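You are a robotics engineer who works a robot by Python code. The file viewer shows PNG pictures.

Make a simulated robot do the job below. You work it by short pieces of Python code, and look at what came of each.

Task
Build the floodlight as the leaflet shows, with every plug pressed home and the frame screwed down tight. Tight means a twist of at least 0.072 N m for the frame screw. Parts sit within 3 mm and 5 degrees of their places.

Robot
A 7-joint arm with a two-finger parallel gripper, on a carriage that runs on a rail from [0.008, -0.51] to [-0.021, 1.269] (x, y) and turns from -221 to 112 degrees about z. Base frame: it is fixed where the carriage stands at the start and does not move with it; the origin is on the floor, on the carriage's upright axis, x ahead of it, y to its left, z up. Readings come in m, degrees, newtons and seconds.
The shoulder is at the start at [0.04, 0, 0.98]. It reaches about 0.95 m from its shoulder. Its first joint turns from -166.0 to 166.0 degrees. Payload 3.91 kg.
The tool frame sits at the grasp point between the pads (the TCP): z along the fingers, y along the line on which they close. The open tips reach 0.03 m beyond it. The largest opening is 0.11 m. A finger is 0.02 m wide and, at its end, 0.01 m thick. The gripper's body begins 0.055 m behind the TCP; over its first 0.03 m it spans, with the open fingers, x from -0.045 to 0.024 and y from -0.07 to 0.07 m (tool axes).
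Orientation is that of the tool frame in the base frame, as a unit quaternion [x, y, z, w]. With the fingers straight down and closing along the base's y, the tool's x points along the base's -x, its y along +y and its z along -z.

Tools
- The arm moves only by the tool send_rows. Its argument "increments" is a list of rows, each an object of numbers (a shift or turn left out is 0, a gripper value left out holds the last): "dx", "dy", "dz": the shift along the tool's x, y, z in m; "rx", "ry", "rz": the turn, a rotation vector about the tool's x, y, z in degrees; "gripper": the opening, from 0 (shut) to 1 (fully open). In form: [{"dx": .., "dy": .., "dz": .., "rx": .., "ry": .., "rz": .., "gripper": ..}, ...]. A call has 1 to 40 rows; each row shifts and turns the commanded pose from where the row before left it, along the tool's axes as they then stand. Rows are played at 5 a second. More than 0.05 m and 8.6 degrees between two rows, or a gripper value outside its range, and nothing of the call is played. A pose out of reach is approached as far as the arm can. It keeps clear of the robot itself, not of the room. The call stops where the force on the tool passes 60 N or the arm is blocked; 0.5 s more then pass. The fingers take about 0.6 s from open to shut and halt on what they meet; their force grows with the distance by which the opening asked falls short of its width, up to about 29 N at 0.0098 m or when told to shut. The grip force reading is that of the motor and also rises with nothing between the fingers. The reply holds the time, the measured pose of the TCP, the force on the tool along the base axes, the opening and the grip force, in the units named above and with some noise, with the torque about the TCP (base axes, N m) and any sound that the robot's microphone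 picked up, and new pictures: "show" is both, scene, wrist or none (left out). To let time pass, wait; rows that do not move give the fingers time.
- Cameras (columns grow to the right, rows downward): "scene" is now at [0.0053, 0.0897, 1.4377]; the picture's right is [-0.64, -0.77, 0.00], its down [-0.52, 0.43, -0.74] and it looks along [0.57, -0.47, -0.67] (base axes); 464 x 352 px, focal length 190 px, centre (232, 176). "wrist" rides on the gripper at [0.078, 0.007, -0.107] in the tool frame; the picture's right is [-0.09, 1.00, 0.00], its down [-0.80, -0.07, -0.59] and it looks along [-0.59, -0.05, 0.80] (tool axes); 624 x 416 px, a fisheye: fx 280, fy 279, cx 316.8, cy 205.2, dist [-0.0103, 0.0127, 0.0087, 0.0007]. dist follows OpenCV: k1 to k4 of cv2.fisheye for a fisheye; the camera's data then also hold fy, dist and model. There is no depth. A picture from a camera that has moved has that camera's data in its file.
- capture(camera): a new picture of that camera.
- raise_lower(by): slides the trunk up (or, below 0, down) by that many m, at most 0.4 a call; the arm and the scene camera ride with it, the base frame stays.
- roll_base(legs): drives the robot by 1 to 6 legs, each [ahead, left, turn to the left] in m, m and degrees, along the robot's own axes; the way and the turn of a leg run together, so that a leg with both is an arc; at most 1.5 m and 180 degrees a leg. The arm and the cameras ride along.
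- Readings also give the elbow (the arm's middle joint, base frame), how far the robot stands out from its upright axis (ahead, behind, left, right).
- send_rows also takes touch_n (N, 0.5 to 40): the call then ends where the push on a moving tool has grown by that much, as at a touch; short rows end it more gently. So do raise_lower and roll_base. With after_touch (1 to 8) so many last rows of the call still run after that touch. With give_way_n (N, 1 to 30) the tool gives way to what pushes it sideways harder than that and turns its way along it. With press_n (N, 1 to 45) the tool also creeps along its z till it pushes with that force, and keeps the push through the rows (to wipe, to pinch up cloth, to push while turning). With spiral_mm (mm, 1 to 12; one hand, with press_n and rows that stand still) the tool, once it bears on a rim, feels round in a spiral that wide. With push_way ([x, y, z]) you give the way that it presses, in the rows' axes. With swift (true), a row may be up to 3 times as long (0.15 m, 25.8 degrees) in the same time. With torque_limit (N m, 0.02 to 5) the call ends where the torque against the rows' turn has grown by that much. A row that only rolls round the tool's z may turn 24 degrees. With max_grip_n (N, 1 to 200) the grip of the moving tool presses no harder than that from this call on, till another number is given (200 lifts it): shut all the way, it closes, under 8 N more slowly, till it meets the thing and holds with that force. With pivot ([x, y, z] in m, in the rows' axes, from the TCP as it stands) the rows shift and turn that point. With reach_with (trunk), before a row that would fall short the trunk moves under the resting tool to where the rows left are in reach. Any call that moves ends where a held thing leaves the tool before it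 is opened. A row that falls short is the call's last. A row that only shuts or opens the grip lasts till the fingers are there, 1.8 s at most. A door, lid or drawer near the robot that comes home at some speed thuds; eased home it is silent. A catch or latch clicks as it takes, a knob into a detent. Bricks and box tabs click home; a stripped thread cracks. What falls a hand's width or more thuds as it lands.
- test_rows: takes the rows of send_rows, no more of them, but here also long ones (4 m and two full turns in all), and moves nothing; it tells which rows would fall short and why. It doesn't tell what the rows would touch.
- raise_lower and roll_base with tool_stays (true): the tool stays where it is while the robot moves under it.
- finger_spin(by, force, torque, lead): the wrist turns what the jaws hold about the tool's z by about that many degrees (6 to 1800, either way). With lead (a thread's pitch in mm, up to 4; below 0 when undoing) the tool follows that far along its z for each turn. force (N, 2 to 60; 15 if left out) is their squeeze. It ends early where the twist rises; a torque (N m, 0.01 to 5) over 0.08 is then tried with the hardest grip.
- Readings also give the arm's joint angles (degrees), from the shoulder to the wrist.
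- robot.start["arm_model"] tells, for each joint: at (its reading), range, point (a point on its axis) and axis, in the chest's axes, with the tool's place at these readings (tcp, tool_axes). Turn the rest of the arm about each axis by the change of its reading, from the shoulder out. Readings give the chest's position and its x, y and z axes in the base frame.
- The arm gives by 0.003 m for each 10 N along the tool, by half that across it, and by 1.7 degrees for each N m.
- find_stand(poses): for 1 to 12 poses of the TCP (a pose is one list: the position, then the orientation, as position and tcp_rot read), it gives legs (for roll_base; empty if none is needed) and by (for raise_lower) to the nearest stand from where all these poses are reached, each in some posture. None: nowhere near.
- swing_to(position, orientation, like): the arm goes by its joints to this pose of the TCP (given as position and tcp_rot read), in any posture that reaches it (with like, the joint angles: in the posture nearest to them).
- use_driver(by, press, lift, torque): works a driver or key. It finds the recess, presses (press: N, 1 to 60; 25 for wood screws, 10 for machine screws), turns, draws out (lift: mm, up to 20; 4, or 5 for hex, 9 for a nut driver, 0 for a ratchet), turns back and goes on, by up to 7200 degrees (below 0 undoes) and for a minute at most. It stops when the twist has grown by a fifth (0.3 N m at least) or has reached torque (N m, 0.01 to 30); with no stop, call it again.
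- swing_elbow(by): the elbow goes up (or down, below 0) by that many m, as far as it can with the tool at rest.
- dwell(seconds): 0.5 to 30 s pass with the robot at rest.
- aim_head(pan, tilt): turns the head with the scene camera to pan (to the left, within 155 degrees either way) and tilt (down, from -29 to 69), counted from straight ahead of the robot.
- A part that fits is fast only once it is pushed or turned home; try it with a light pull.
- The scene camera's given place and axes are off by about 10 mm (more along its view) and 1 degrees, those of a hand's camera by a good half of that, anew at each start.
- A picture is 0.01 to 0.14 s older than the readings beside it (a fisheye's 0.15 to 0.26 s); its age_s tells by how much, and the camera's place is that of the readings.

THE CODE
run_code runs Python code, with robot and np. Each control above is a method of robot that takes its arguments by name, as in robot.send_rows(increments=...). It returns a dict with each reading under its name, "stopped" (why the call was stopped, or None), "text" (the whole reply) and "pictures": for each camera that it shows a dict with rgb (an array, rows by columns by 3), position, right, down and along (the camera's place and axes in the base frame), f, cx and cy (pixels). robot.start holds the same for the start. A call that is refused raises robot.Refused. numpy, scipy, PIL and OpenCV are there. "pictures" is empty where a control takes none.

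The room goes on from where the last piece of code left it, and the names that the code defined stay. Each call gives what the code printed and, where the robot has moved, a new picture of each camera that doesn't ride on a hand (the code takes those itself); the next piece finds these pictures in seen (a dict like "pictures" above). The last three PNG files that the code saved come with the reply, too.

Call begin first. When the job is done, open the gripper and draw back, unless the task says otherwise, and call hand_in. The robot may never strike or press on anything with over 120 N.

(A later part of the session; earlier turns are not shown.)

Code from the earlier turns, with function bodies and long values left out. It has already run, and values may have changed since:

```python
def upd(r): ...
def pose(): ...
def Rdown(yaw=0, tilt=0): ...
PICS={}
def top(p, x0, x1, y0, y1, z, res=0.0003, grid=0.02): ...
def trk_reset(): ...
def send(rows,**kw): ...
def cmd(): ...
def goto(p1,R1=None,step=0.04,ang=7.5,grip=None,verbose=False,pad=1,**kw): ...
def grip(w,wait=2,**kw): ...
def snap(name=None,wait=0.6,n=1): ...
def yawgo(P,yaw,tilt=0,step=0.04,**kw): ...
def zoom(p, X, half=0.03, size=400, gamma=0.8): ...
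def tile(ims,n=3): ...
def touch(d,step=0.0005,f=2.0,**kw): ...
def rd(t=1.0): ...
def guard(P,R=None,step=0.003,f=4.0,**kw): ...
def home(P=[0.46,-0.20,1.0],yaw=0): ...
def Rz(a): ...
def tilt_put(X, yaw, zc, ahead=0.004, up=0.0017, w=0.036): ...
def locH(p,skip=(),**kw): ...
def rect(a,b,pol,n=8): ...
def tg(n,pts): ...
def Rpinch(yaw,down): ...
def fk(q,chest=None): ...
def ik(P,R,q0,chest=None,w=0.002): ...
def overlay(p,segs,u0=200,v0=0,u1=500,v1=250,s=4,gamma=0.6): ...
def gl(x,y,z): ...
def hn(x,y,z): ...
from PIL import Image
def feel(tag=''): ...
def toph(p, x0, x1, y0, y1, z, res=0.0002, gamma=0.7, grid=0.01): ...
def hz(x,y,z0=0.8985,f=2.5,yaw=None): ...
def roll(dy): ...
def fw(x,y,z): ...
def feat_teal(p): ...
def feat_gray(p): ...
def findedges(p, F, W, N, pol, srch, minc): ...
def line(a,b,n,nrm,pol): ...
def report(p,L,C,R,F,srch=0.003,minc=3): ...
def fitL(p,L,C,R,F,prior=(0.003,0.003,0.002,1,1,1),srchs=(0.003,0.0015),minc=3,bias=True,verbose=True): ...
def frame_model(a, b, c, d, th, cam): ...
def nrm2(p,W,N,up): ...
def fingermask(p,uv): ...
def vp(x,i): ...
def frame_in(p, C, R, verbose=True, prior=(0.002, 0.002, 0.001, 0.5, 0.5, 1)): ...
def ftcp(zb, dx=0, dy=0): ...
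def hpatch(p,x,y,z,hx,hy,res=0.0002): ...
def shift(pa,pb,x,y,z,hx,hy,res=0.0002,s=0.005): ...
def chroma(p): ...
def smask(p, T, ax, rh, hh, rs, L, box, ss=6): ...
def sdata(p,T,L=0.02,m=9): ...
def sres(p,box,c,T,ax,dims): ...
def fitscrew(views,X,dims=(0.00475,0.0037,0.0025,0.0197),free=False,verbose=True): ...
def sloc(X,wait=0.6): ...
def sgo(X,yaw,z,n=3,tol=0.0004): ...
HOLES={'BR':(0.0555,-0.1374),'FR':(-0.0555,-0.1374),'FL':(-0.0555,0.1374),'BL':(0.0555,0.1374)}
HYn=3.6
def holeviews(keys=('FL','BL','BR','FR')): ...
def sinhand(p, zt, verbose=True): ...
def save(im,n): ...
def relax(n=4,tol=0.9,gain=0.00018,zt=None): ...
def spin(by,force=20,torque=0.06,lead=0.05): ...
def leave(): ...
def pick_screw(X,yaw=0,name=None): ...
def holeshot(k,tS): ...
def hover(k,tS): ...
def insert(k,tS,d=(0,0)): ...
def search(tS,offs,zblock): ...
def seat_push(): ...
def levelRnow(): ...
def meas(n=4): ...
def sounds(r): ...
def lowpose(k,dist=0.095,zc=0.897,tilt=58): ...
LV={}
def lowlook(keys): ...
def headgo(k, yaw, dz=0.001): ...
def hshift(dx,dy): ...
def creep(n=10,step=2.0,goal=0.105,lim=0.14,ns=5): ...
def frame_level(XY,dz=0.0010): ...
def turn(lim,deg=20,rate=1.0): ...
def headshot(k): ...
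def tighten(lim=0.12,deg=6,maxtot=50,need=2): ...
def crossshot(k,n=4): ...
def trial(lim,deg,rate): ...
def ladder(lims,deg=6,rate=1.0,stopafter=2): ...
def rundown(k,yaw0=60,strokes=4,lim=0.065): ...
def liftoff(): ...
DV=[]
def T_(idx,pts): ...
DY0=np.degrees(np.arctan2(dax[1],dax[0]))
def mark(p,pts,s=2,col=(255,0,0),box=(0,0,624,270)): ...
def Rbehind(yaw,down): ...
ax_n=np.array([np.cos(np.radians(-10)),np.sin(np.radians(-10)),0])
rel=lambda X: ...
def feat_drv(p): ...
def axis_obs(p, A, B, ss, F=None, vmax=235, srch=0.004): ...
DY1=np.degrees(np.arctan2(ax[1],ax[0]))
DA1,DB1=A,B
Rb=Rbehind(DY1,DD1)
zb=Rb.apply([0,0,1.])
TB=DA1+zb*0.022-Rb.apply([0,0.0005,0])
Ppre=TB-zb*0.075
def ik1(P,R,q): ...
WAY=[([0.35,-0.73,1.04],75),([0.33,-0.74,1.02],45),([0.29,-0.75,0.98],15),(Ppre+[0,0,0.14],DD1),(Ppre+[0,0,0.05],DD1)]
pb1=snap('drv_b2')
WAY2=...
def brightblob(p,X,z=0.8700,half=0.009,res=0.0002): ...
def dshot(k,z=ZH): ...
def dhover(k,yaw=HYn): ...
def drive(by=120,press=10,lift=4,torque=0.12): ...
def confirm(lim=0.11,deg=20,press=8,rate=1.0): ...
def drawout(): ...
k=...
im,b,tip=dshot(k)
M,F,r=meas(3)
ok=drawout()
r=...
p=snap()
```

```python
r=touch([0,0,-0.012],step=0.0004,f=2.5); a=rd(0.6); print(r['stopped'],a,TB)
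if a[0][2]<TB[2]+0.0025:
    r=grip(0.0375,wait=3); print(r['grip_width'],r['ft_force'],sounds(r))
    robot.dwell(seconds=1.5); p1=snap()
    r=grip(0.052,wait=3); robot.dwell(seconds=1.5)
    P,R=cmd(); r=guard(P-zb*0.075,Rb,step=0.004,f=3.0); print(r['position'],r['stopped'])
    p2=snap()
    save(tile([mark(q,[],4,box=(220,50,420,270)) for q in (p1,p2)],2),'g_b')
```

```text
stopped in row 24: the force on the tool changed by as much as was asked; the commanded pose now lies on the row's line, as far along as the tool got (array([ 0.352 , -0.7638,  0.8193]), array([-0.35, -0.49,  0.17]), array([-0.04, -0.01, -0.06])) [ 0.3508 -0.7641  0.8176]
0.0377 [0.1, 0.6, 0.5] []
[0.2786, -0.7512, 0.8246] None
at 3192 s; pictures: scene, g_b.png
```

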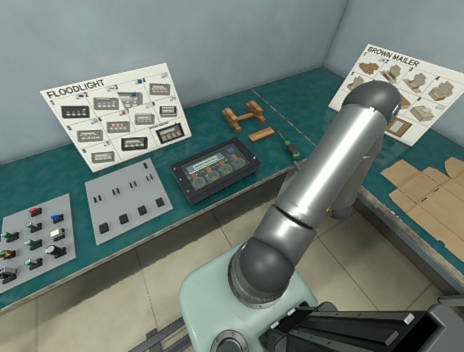

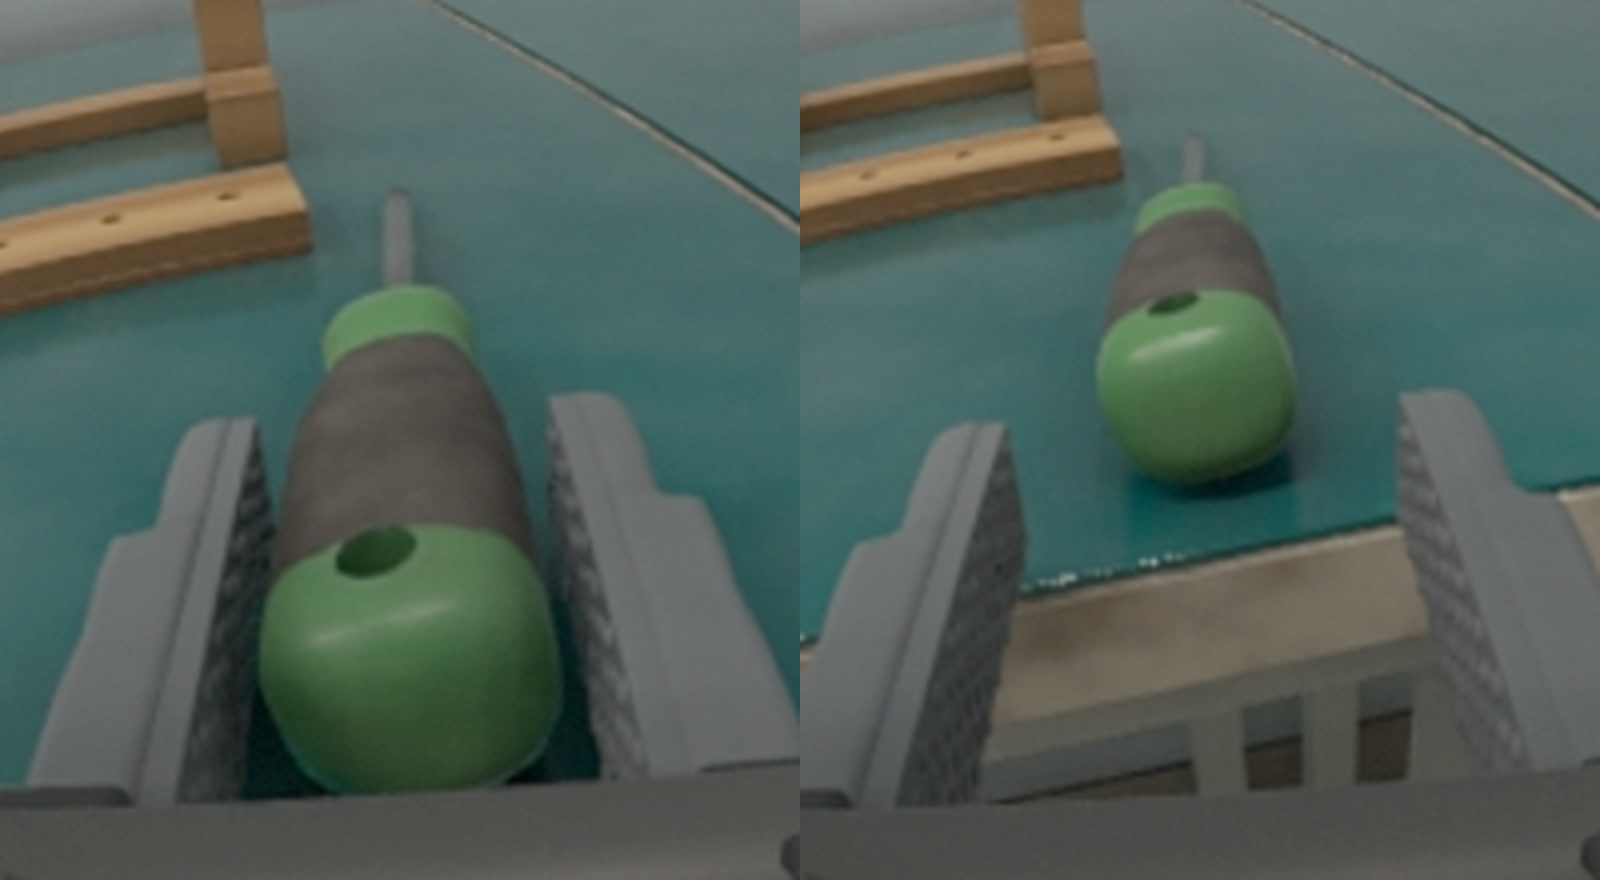

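```python
guard(Ppre+[0,0,0.03],Rb,step=0.004,f=3.0)
for P,dn in WAY[::-1]+[([0.36,-0.72,1.05],89.99)]:
    r=goto(P,Rbehind(DY1,dn),step=0.02,ang=5)
    if r['stopped'] or np.linalg.norm(np.array(r['position'])-P)>0.005: print('short',dn,r['joint angles']); break
else:
    goto([0.37,-0.73,1.03],Rdown(-100)); home([0.375,-0.76,1.0],DY1)
    G1=DA1+zb*0.046+np.array([0.001,0,0]); Rg1=Rdown(DY1)
    goto([G1[0],G1[1],0.90],Rg1,step=0.02)
    guard([G1[0],G1[1],0.872],Rg1,step=0.004,f=3.0)
    p=snap(); Pt,Rt=p['tool']; q=PICS['drv_pre']
    save(tile([mark(v,[v['tool'][0]+v['tool'][1].apply([x,0.0005,v['tool'][0][2]-0.817]) for x in (0.046,0.015,0,-0.02,-0.04)],4,box=(220,40,440,260)) for v in (q,p)],2),'g_b'); print(Pt)
```

```text
[52.2, 21.1, 1.3, 94.3, -0.5, 64.5, -38.5] [0.375, -0.7604, 1.0015] None
[ 0.3754 -0.7695  0.8719]
at 3211 s; pictures: scene, g_b.png
```

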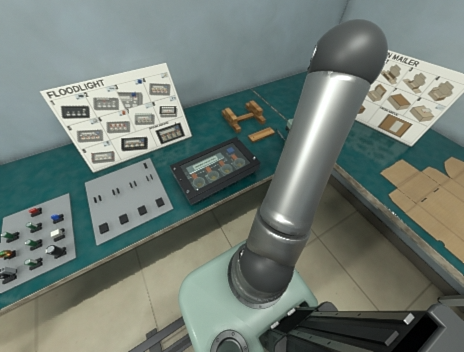

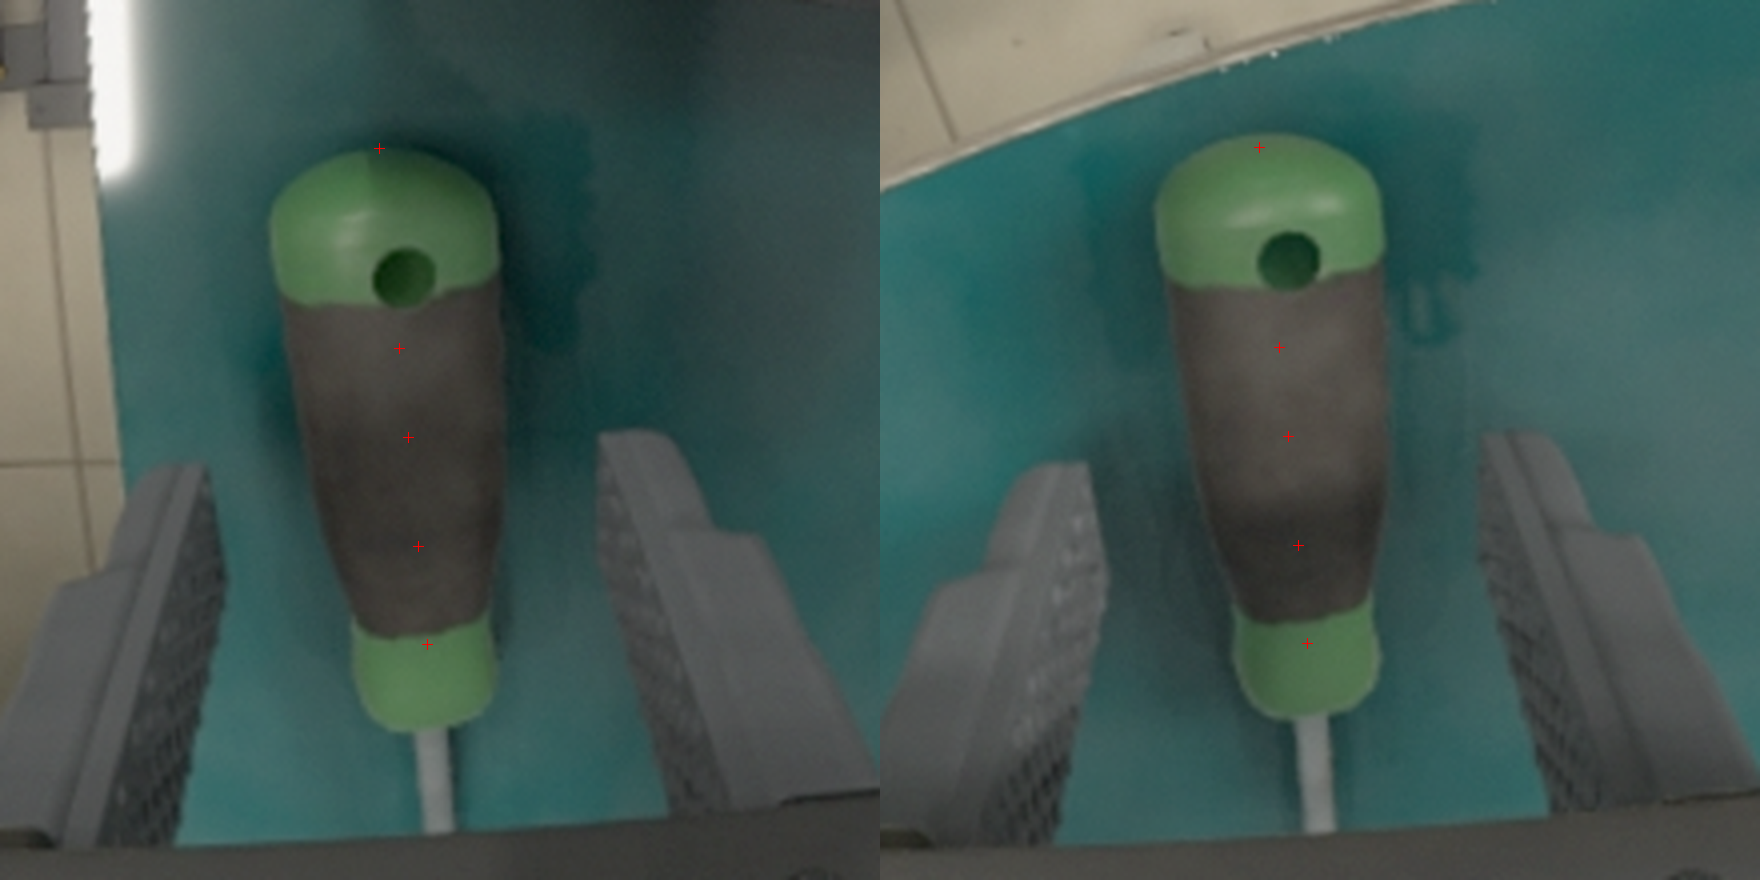

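```python
P,R=cmd(); Gx=P-ax_n*0.002+Rg1.apply([0,0.0005,0]); Gx[2]=0.8372
r=guard(Gx,Rg1,step=0.003,f=3.0); print(r['stopped'],r['position'])
grip(0.037)
r=grip(0.0,wait=4,max_grip_n=8); r=send([{'gripper':0.0}]*3,max_grip_n=28); print(r['grip_width'],r['finger_force'])
if 0.03<r['grip_width']<0.036:
    P,R=cmd(); goto(P+np.array([0,0,0.008]),R,step=0.002)
    P,R=cmd(); goto(np.array([P[0],P[1],0.882]),R,step=0.01)
    goto([0.3677,-0.70,0.882],Rdown(-60),step=0.015,ang=4)
    goto([0.3677,-0.6495,0.882],Rdown(DY0+0.5),step=0.015,ang=4)
    r=guard([0.3677,-0.6495,0.843],Rdown(DY0+0.5),step=0.003,f=3.0); print(r['stopped'])
    r=touch([0,0,-0.009],step=0.0004,f=2.5); a=rd(0.6); print(r['stopped'],a)
    if a[0][2]<0.8395:
        r=send([{'gripper':0.0}]*2,max_grip_n=200)
        r=grip(0.0375,wait=3); robot.dwell(seconds=1.5); r=grip(0.052,wait=3); robot.dwell(seconds=1.5)
        P,R=cmd(); guard(P+np.array([0,0,0.035]),R,step=0.004,f=3.0)
        P,R=cmd(); goto(P+np.array([0,0,0.06]),R,step=0.02)
        yawgo([0.42,-0.68,0.93],0,grip=0.09/0.11); pe=snap('drv_back')
        save(np.vstack([top(q,0.33,0.41,-0.83,-0.57,0.816,res=0.0002,grid=0.02) for q in (DV[0],pe)]),'g_a')
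```

```text
None [0.3718, -0.768, 0.8373]
0.0328 28.0
None
stopped in row 16: the force on the tool changed by as much as was asked; the commanded pose now lies on the row's line, as far along as the tool got (array([ 0.3676, -0.6499,  0.8375]), array([-0.08,  0.25,  0.04]), array([ 0.02, -0.03,  0.01]))
at 3245 s; pictures: scene, g_a.png
```

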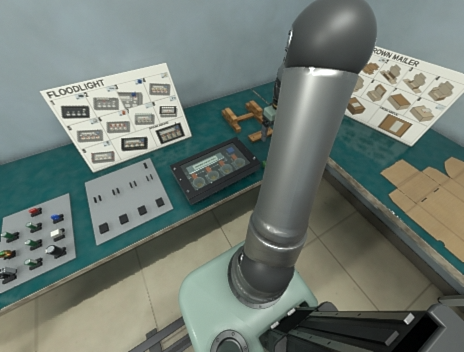

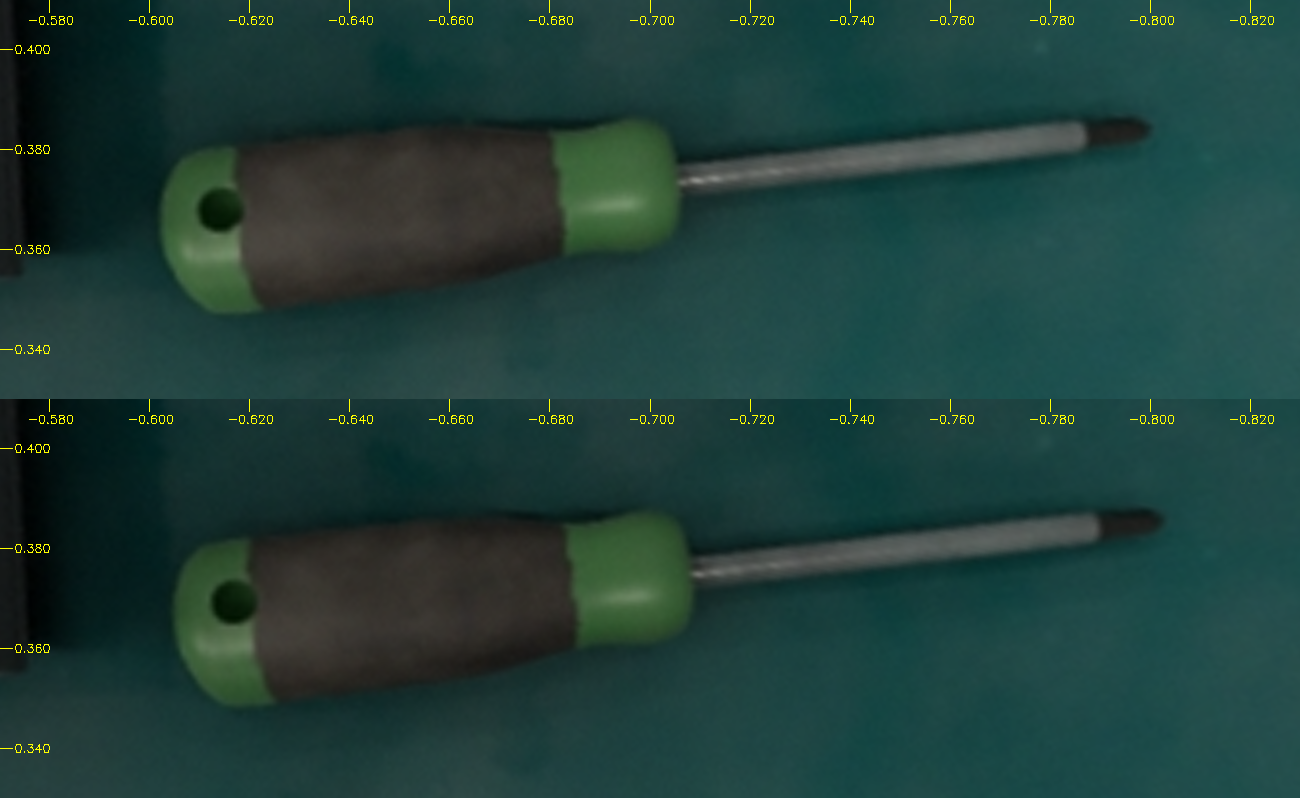

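```python
goto([0.44,-0.58,1.02],Rdown(0),step=0.03,grip=0.06/0.11)
home([0.44,-0.52,1.02],90)
lowlook(('BR','FR'))
goto([0.42,-0.53,1.03],Rdown(45),step=0.02)
roll(0.13)
home([0.43,-0.30,1.02],-86)
lowlook(('BL','FL'))
goto([0.42,-0.35,1.04],Rdown(-45),step=0.02)
home([0.47,-0.425,1.02],HYn); grip(0.11)
pz=snap('final')
save(tile([zoom(LV[kk],hn(*HOLES[kk],0.868),0.013,470,0.6)[0] for kk in ('FL','BL','BR','FR')],4),'g_a')
save(toph(pz,-0.10,0.11,-0.165,0.165,0.862,res=0.00025,gamma=0.75,grid=0.02),'g_b')
```

```text
[24.3, 7.2, 2.1, 110.1, -0.4, 62.6, -111.2] [0.4394, -0.5195, 1.0206] None
t 3250.5 pos [0.4959, -0.5202, 0.9965] q [0.638, -0.598, -0.354, -0.331] F [0.3, -0.4, 0.0] M [0.03, -0.01, -0.03] w 0.0598 gf 0.0 stop: None
  >> joints allow a turn about the tool's z of: [320.0, -40.0]
base [0.0042, -0.2326, 1.1] None [0.4191, -0.3971, 1.0308] [ 0.4191 -0.3971  1.0308]
[12.1, 2.7, 1.2, 115.5, -0.3, 61.7, 76.3] [0.4293, -0.301, 1.0195] None
t 3269.3 pos [0.4685, -0.3217, 0.9964] q [0.6, 0.636, -0.332, 0.354] F [-0.1, 0.1, 0.3] M [-0.01, 0.02, 0.02] w 0.0598 gf 0.0 stop: None
  >> joints allow a turn about the tool's z of: [40.0, -310.0]
[25.2, 13.7, -0.1, 101.6, -0.2, 64.8, -27.8] [0.4696, -0.4251, 1.0195] None
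at 3284 s; pictures: scene, g_a.png, g_b.png
```

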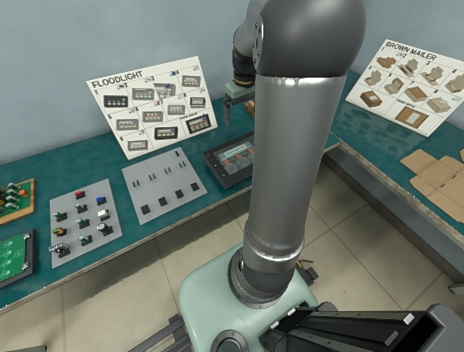

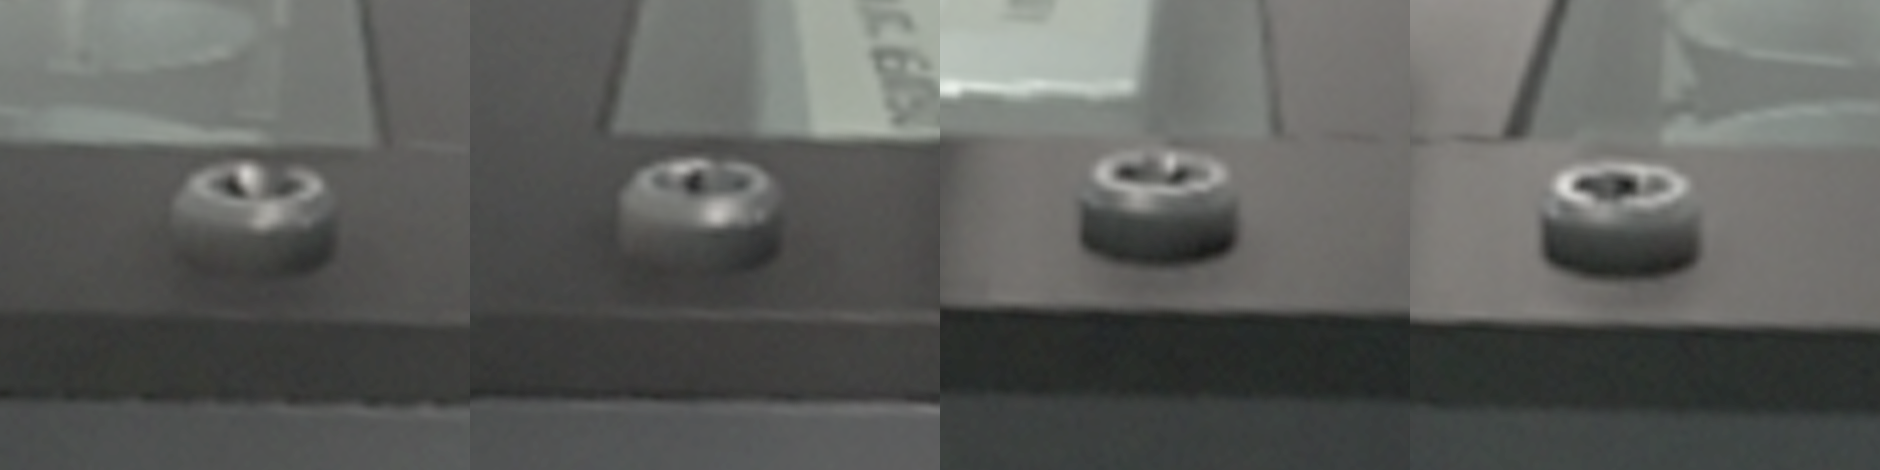

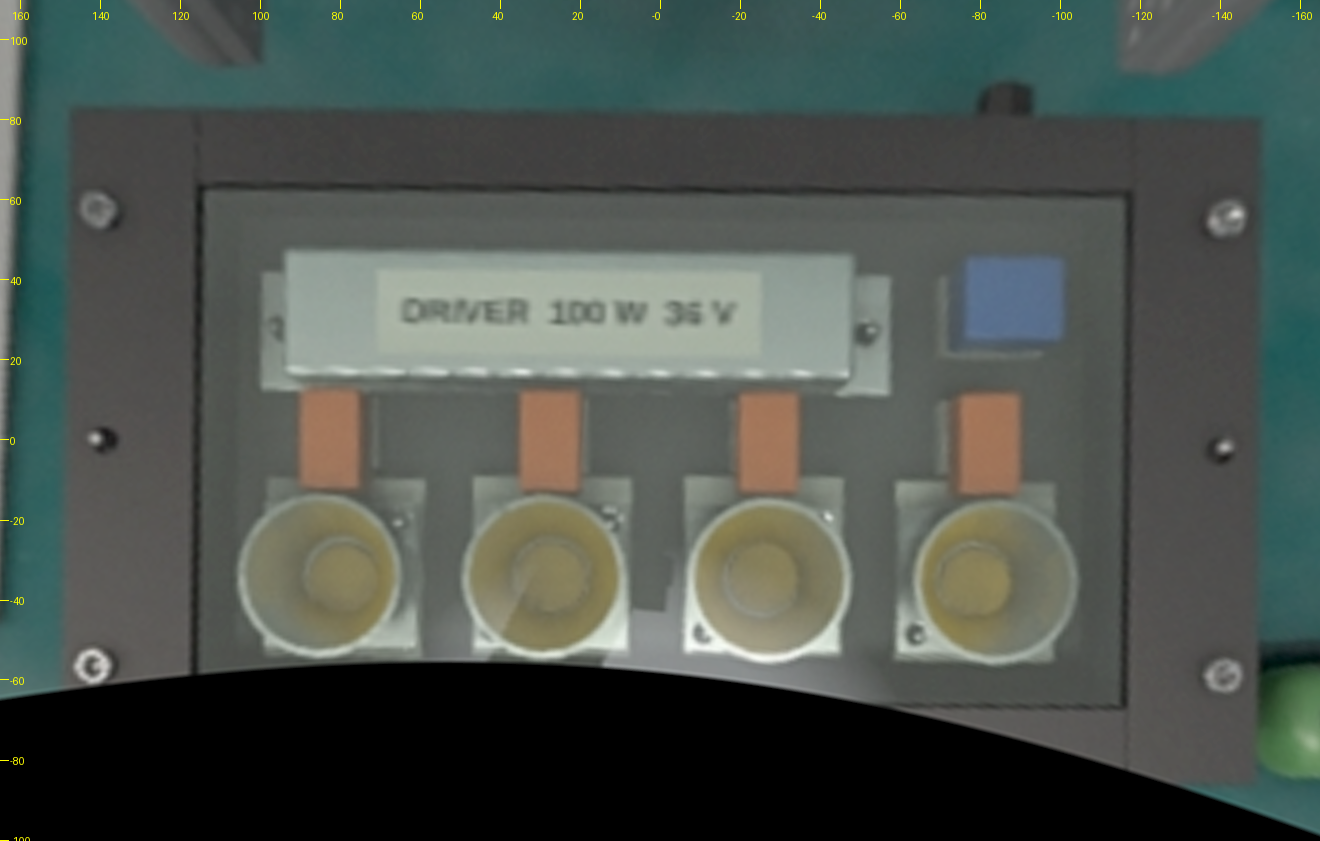

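```python
r=goto([0.45,-0.15,1.12],Rdown(0),step=0.03,grip=1.0,verbose=True)
r=robot.dwell(seconds=2.0); print(r['position'],r['grip_width'],r['mean force'],sounds(r))
p=snap(); save(Image.fromarray(p['rgb']).resize((1248,832),Image.LANCZOS),'g_b')
```

```text
t 3286.5 pos [0.4505, -0.1501, 1.123] q [-0.004, 1.0, -0.002, 0.001] F [0.2, 0.8, 0.1] M [0.02, 0.0, -0.01] w 0.1098 gf 0.1 stop: None
  >> joints allow a turn about the tool's z of: [160.0, -180.0]
[0.4506, -0.1504, 1.1228] 0.1098 [0.03, -0.02, -0.23] []
at 3289 s; pictures: scene, g_b.png
```

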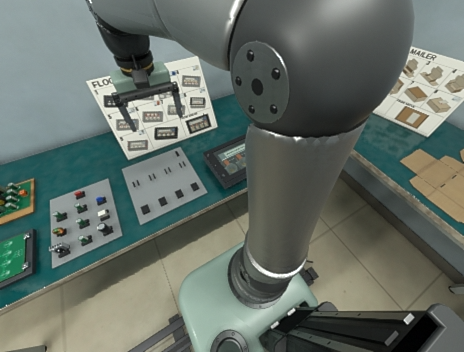

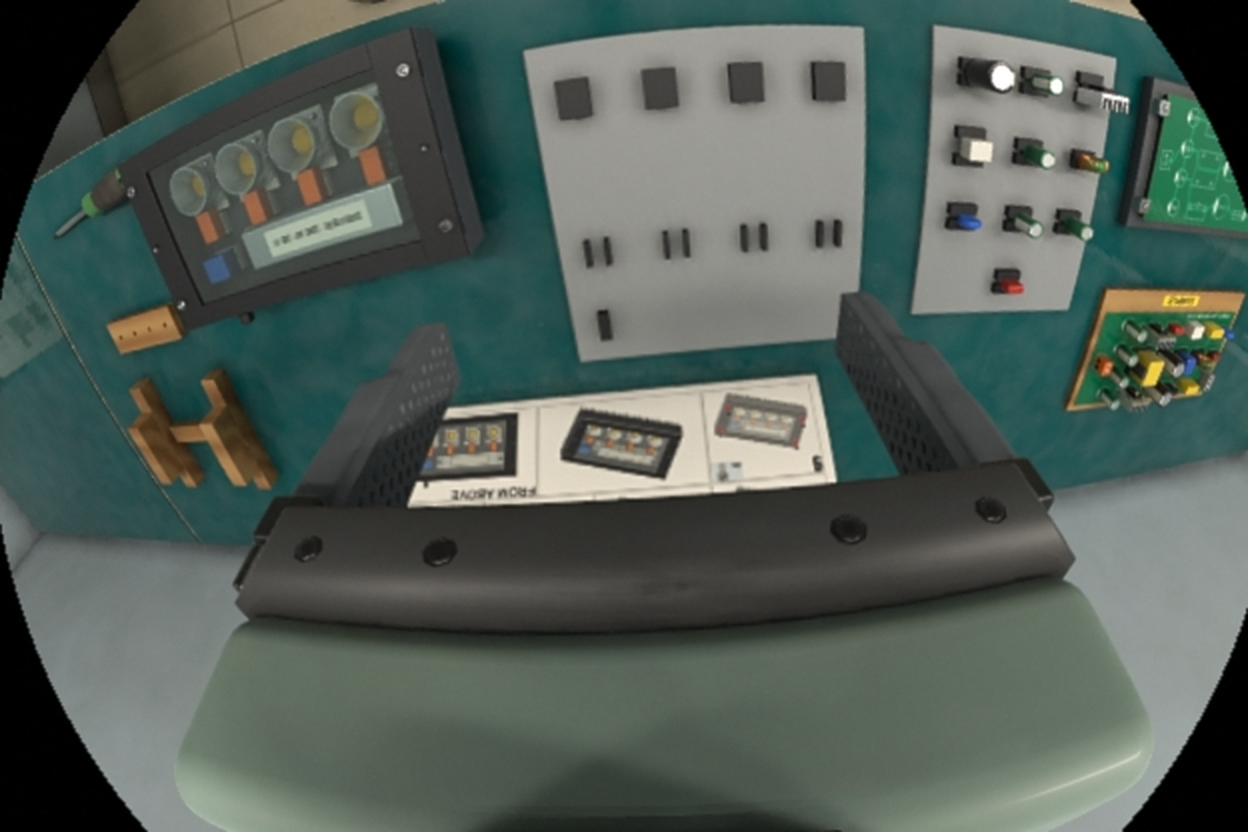

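Request:
hand_in()

```text
Handed in.
```

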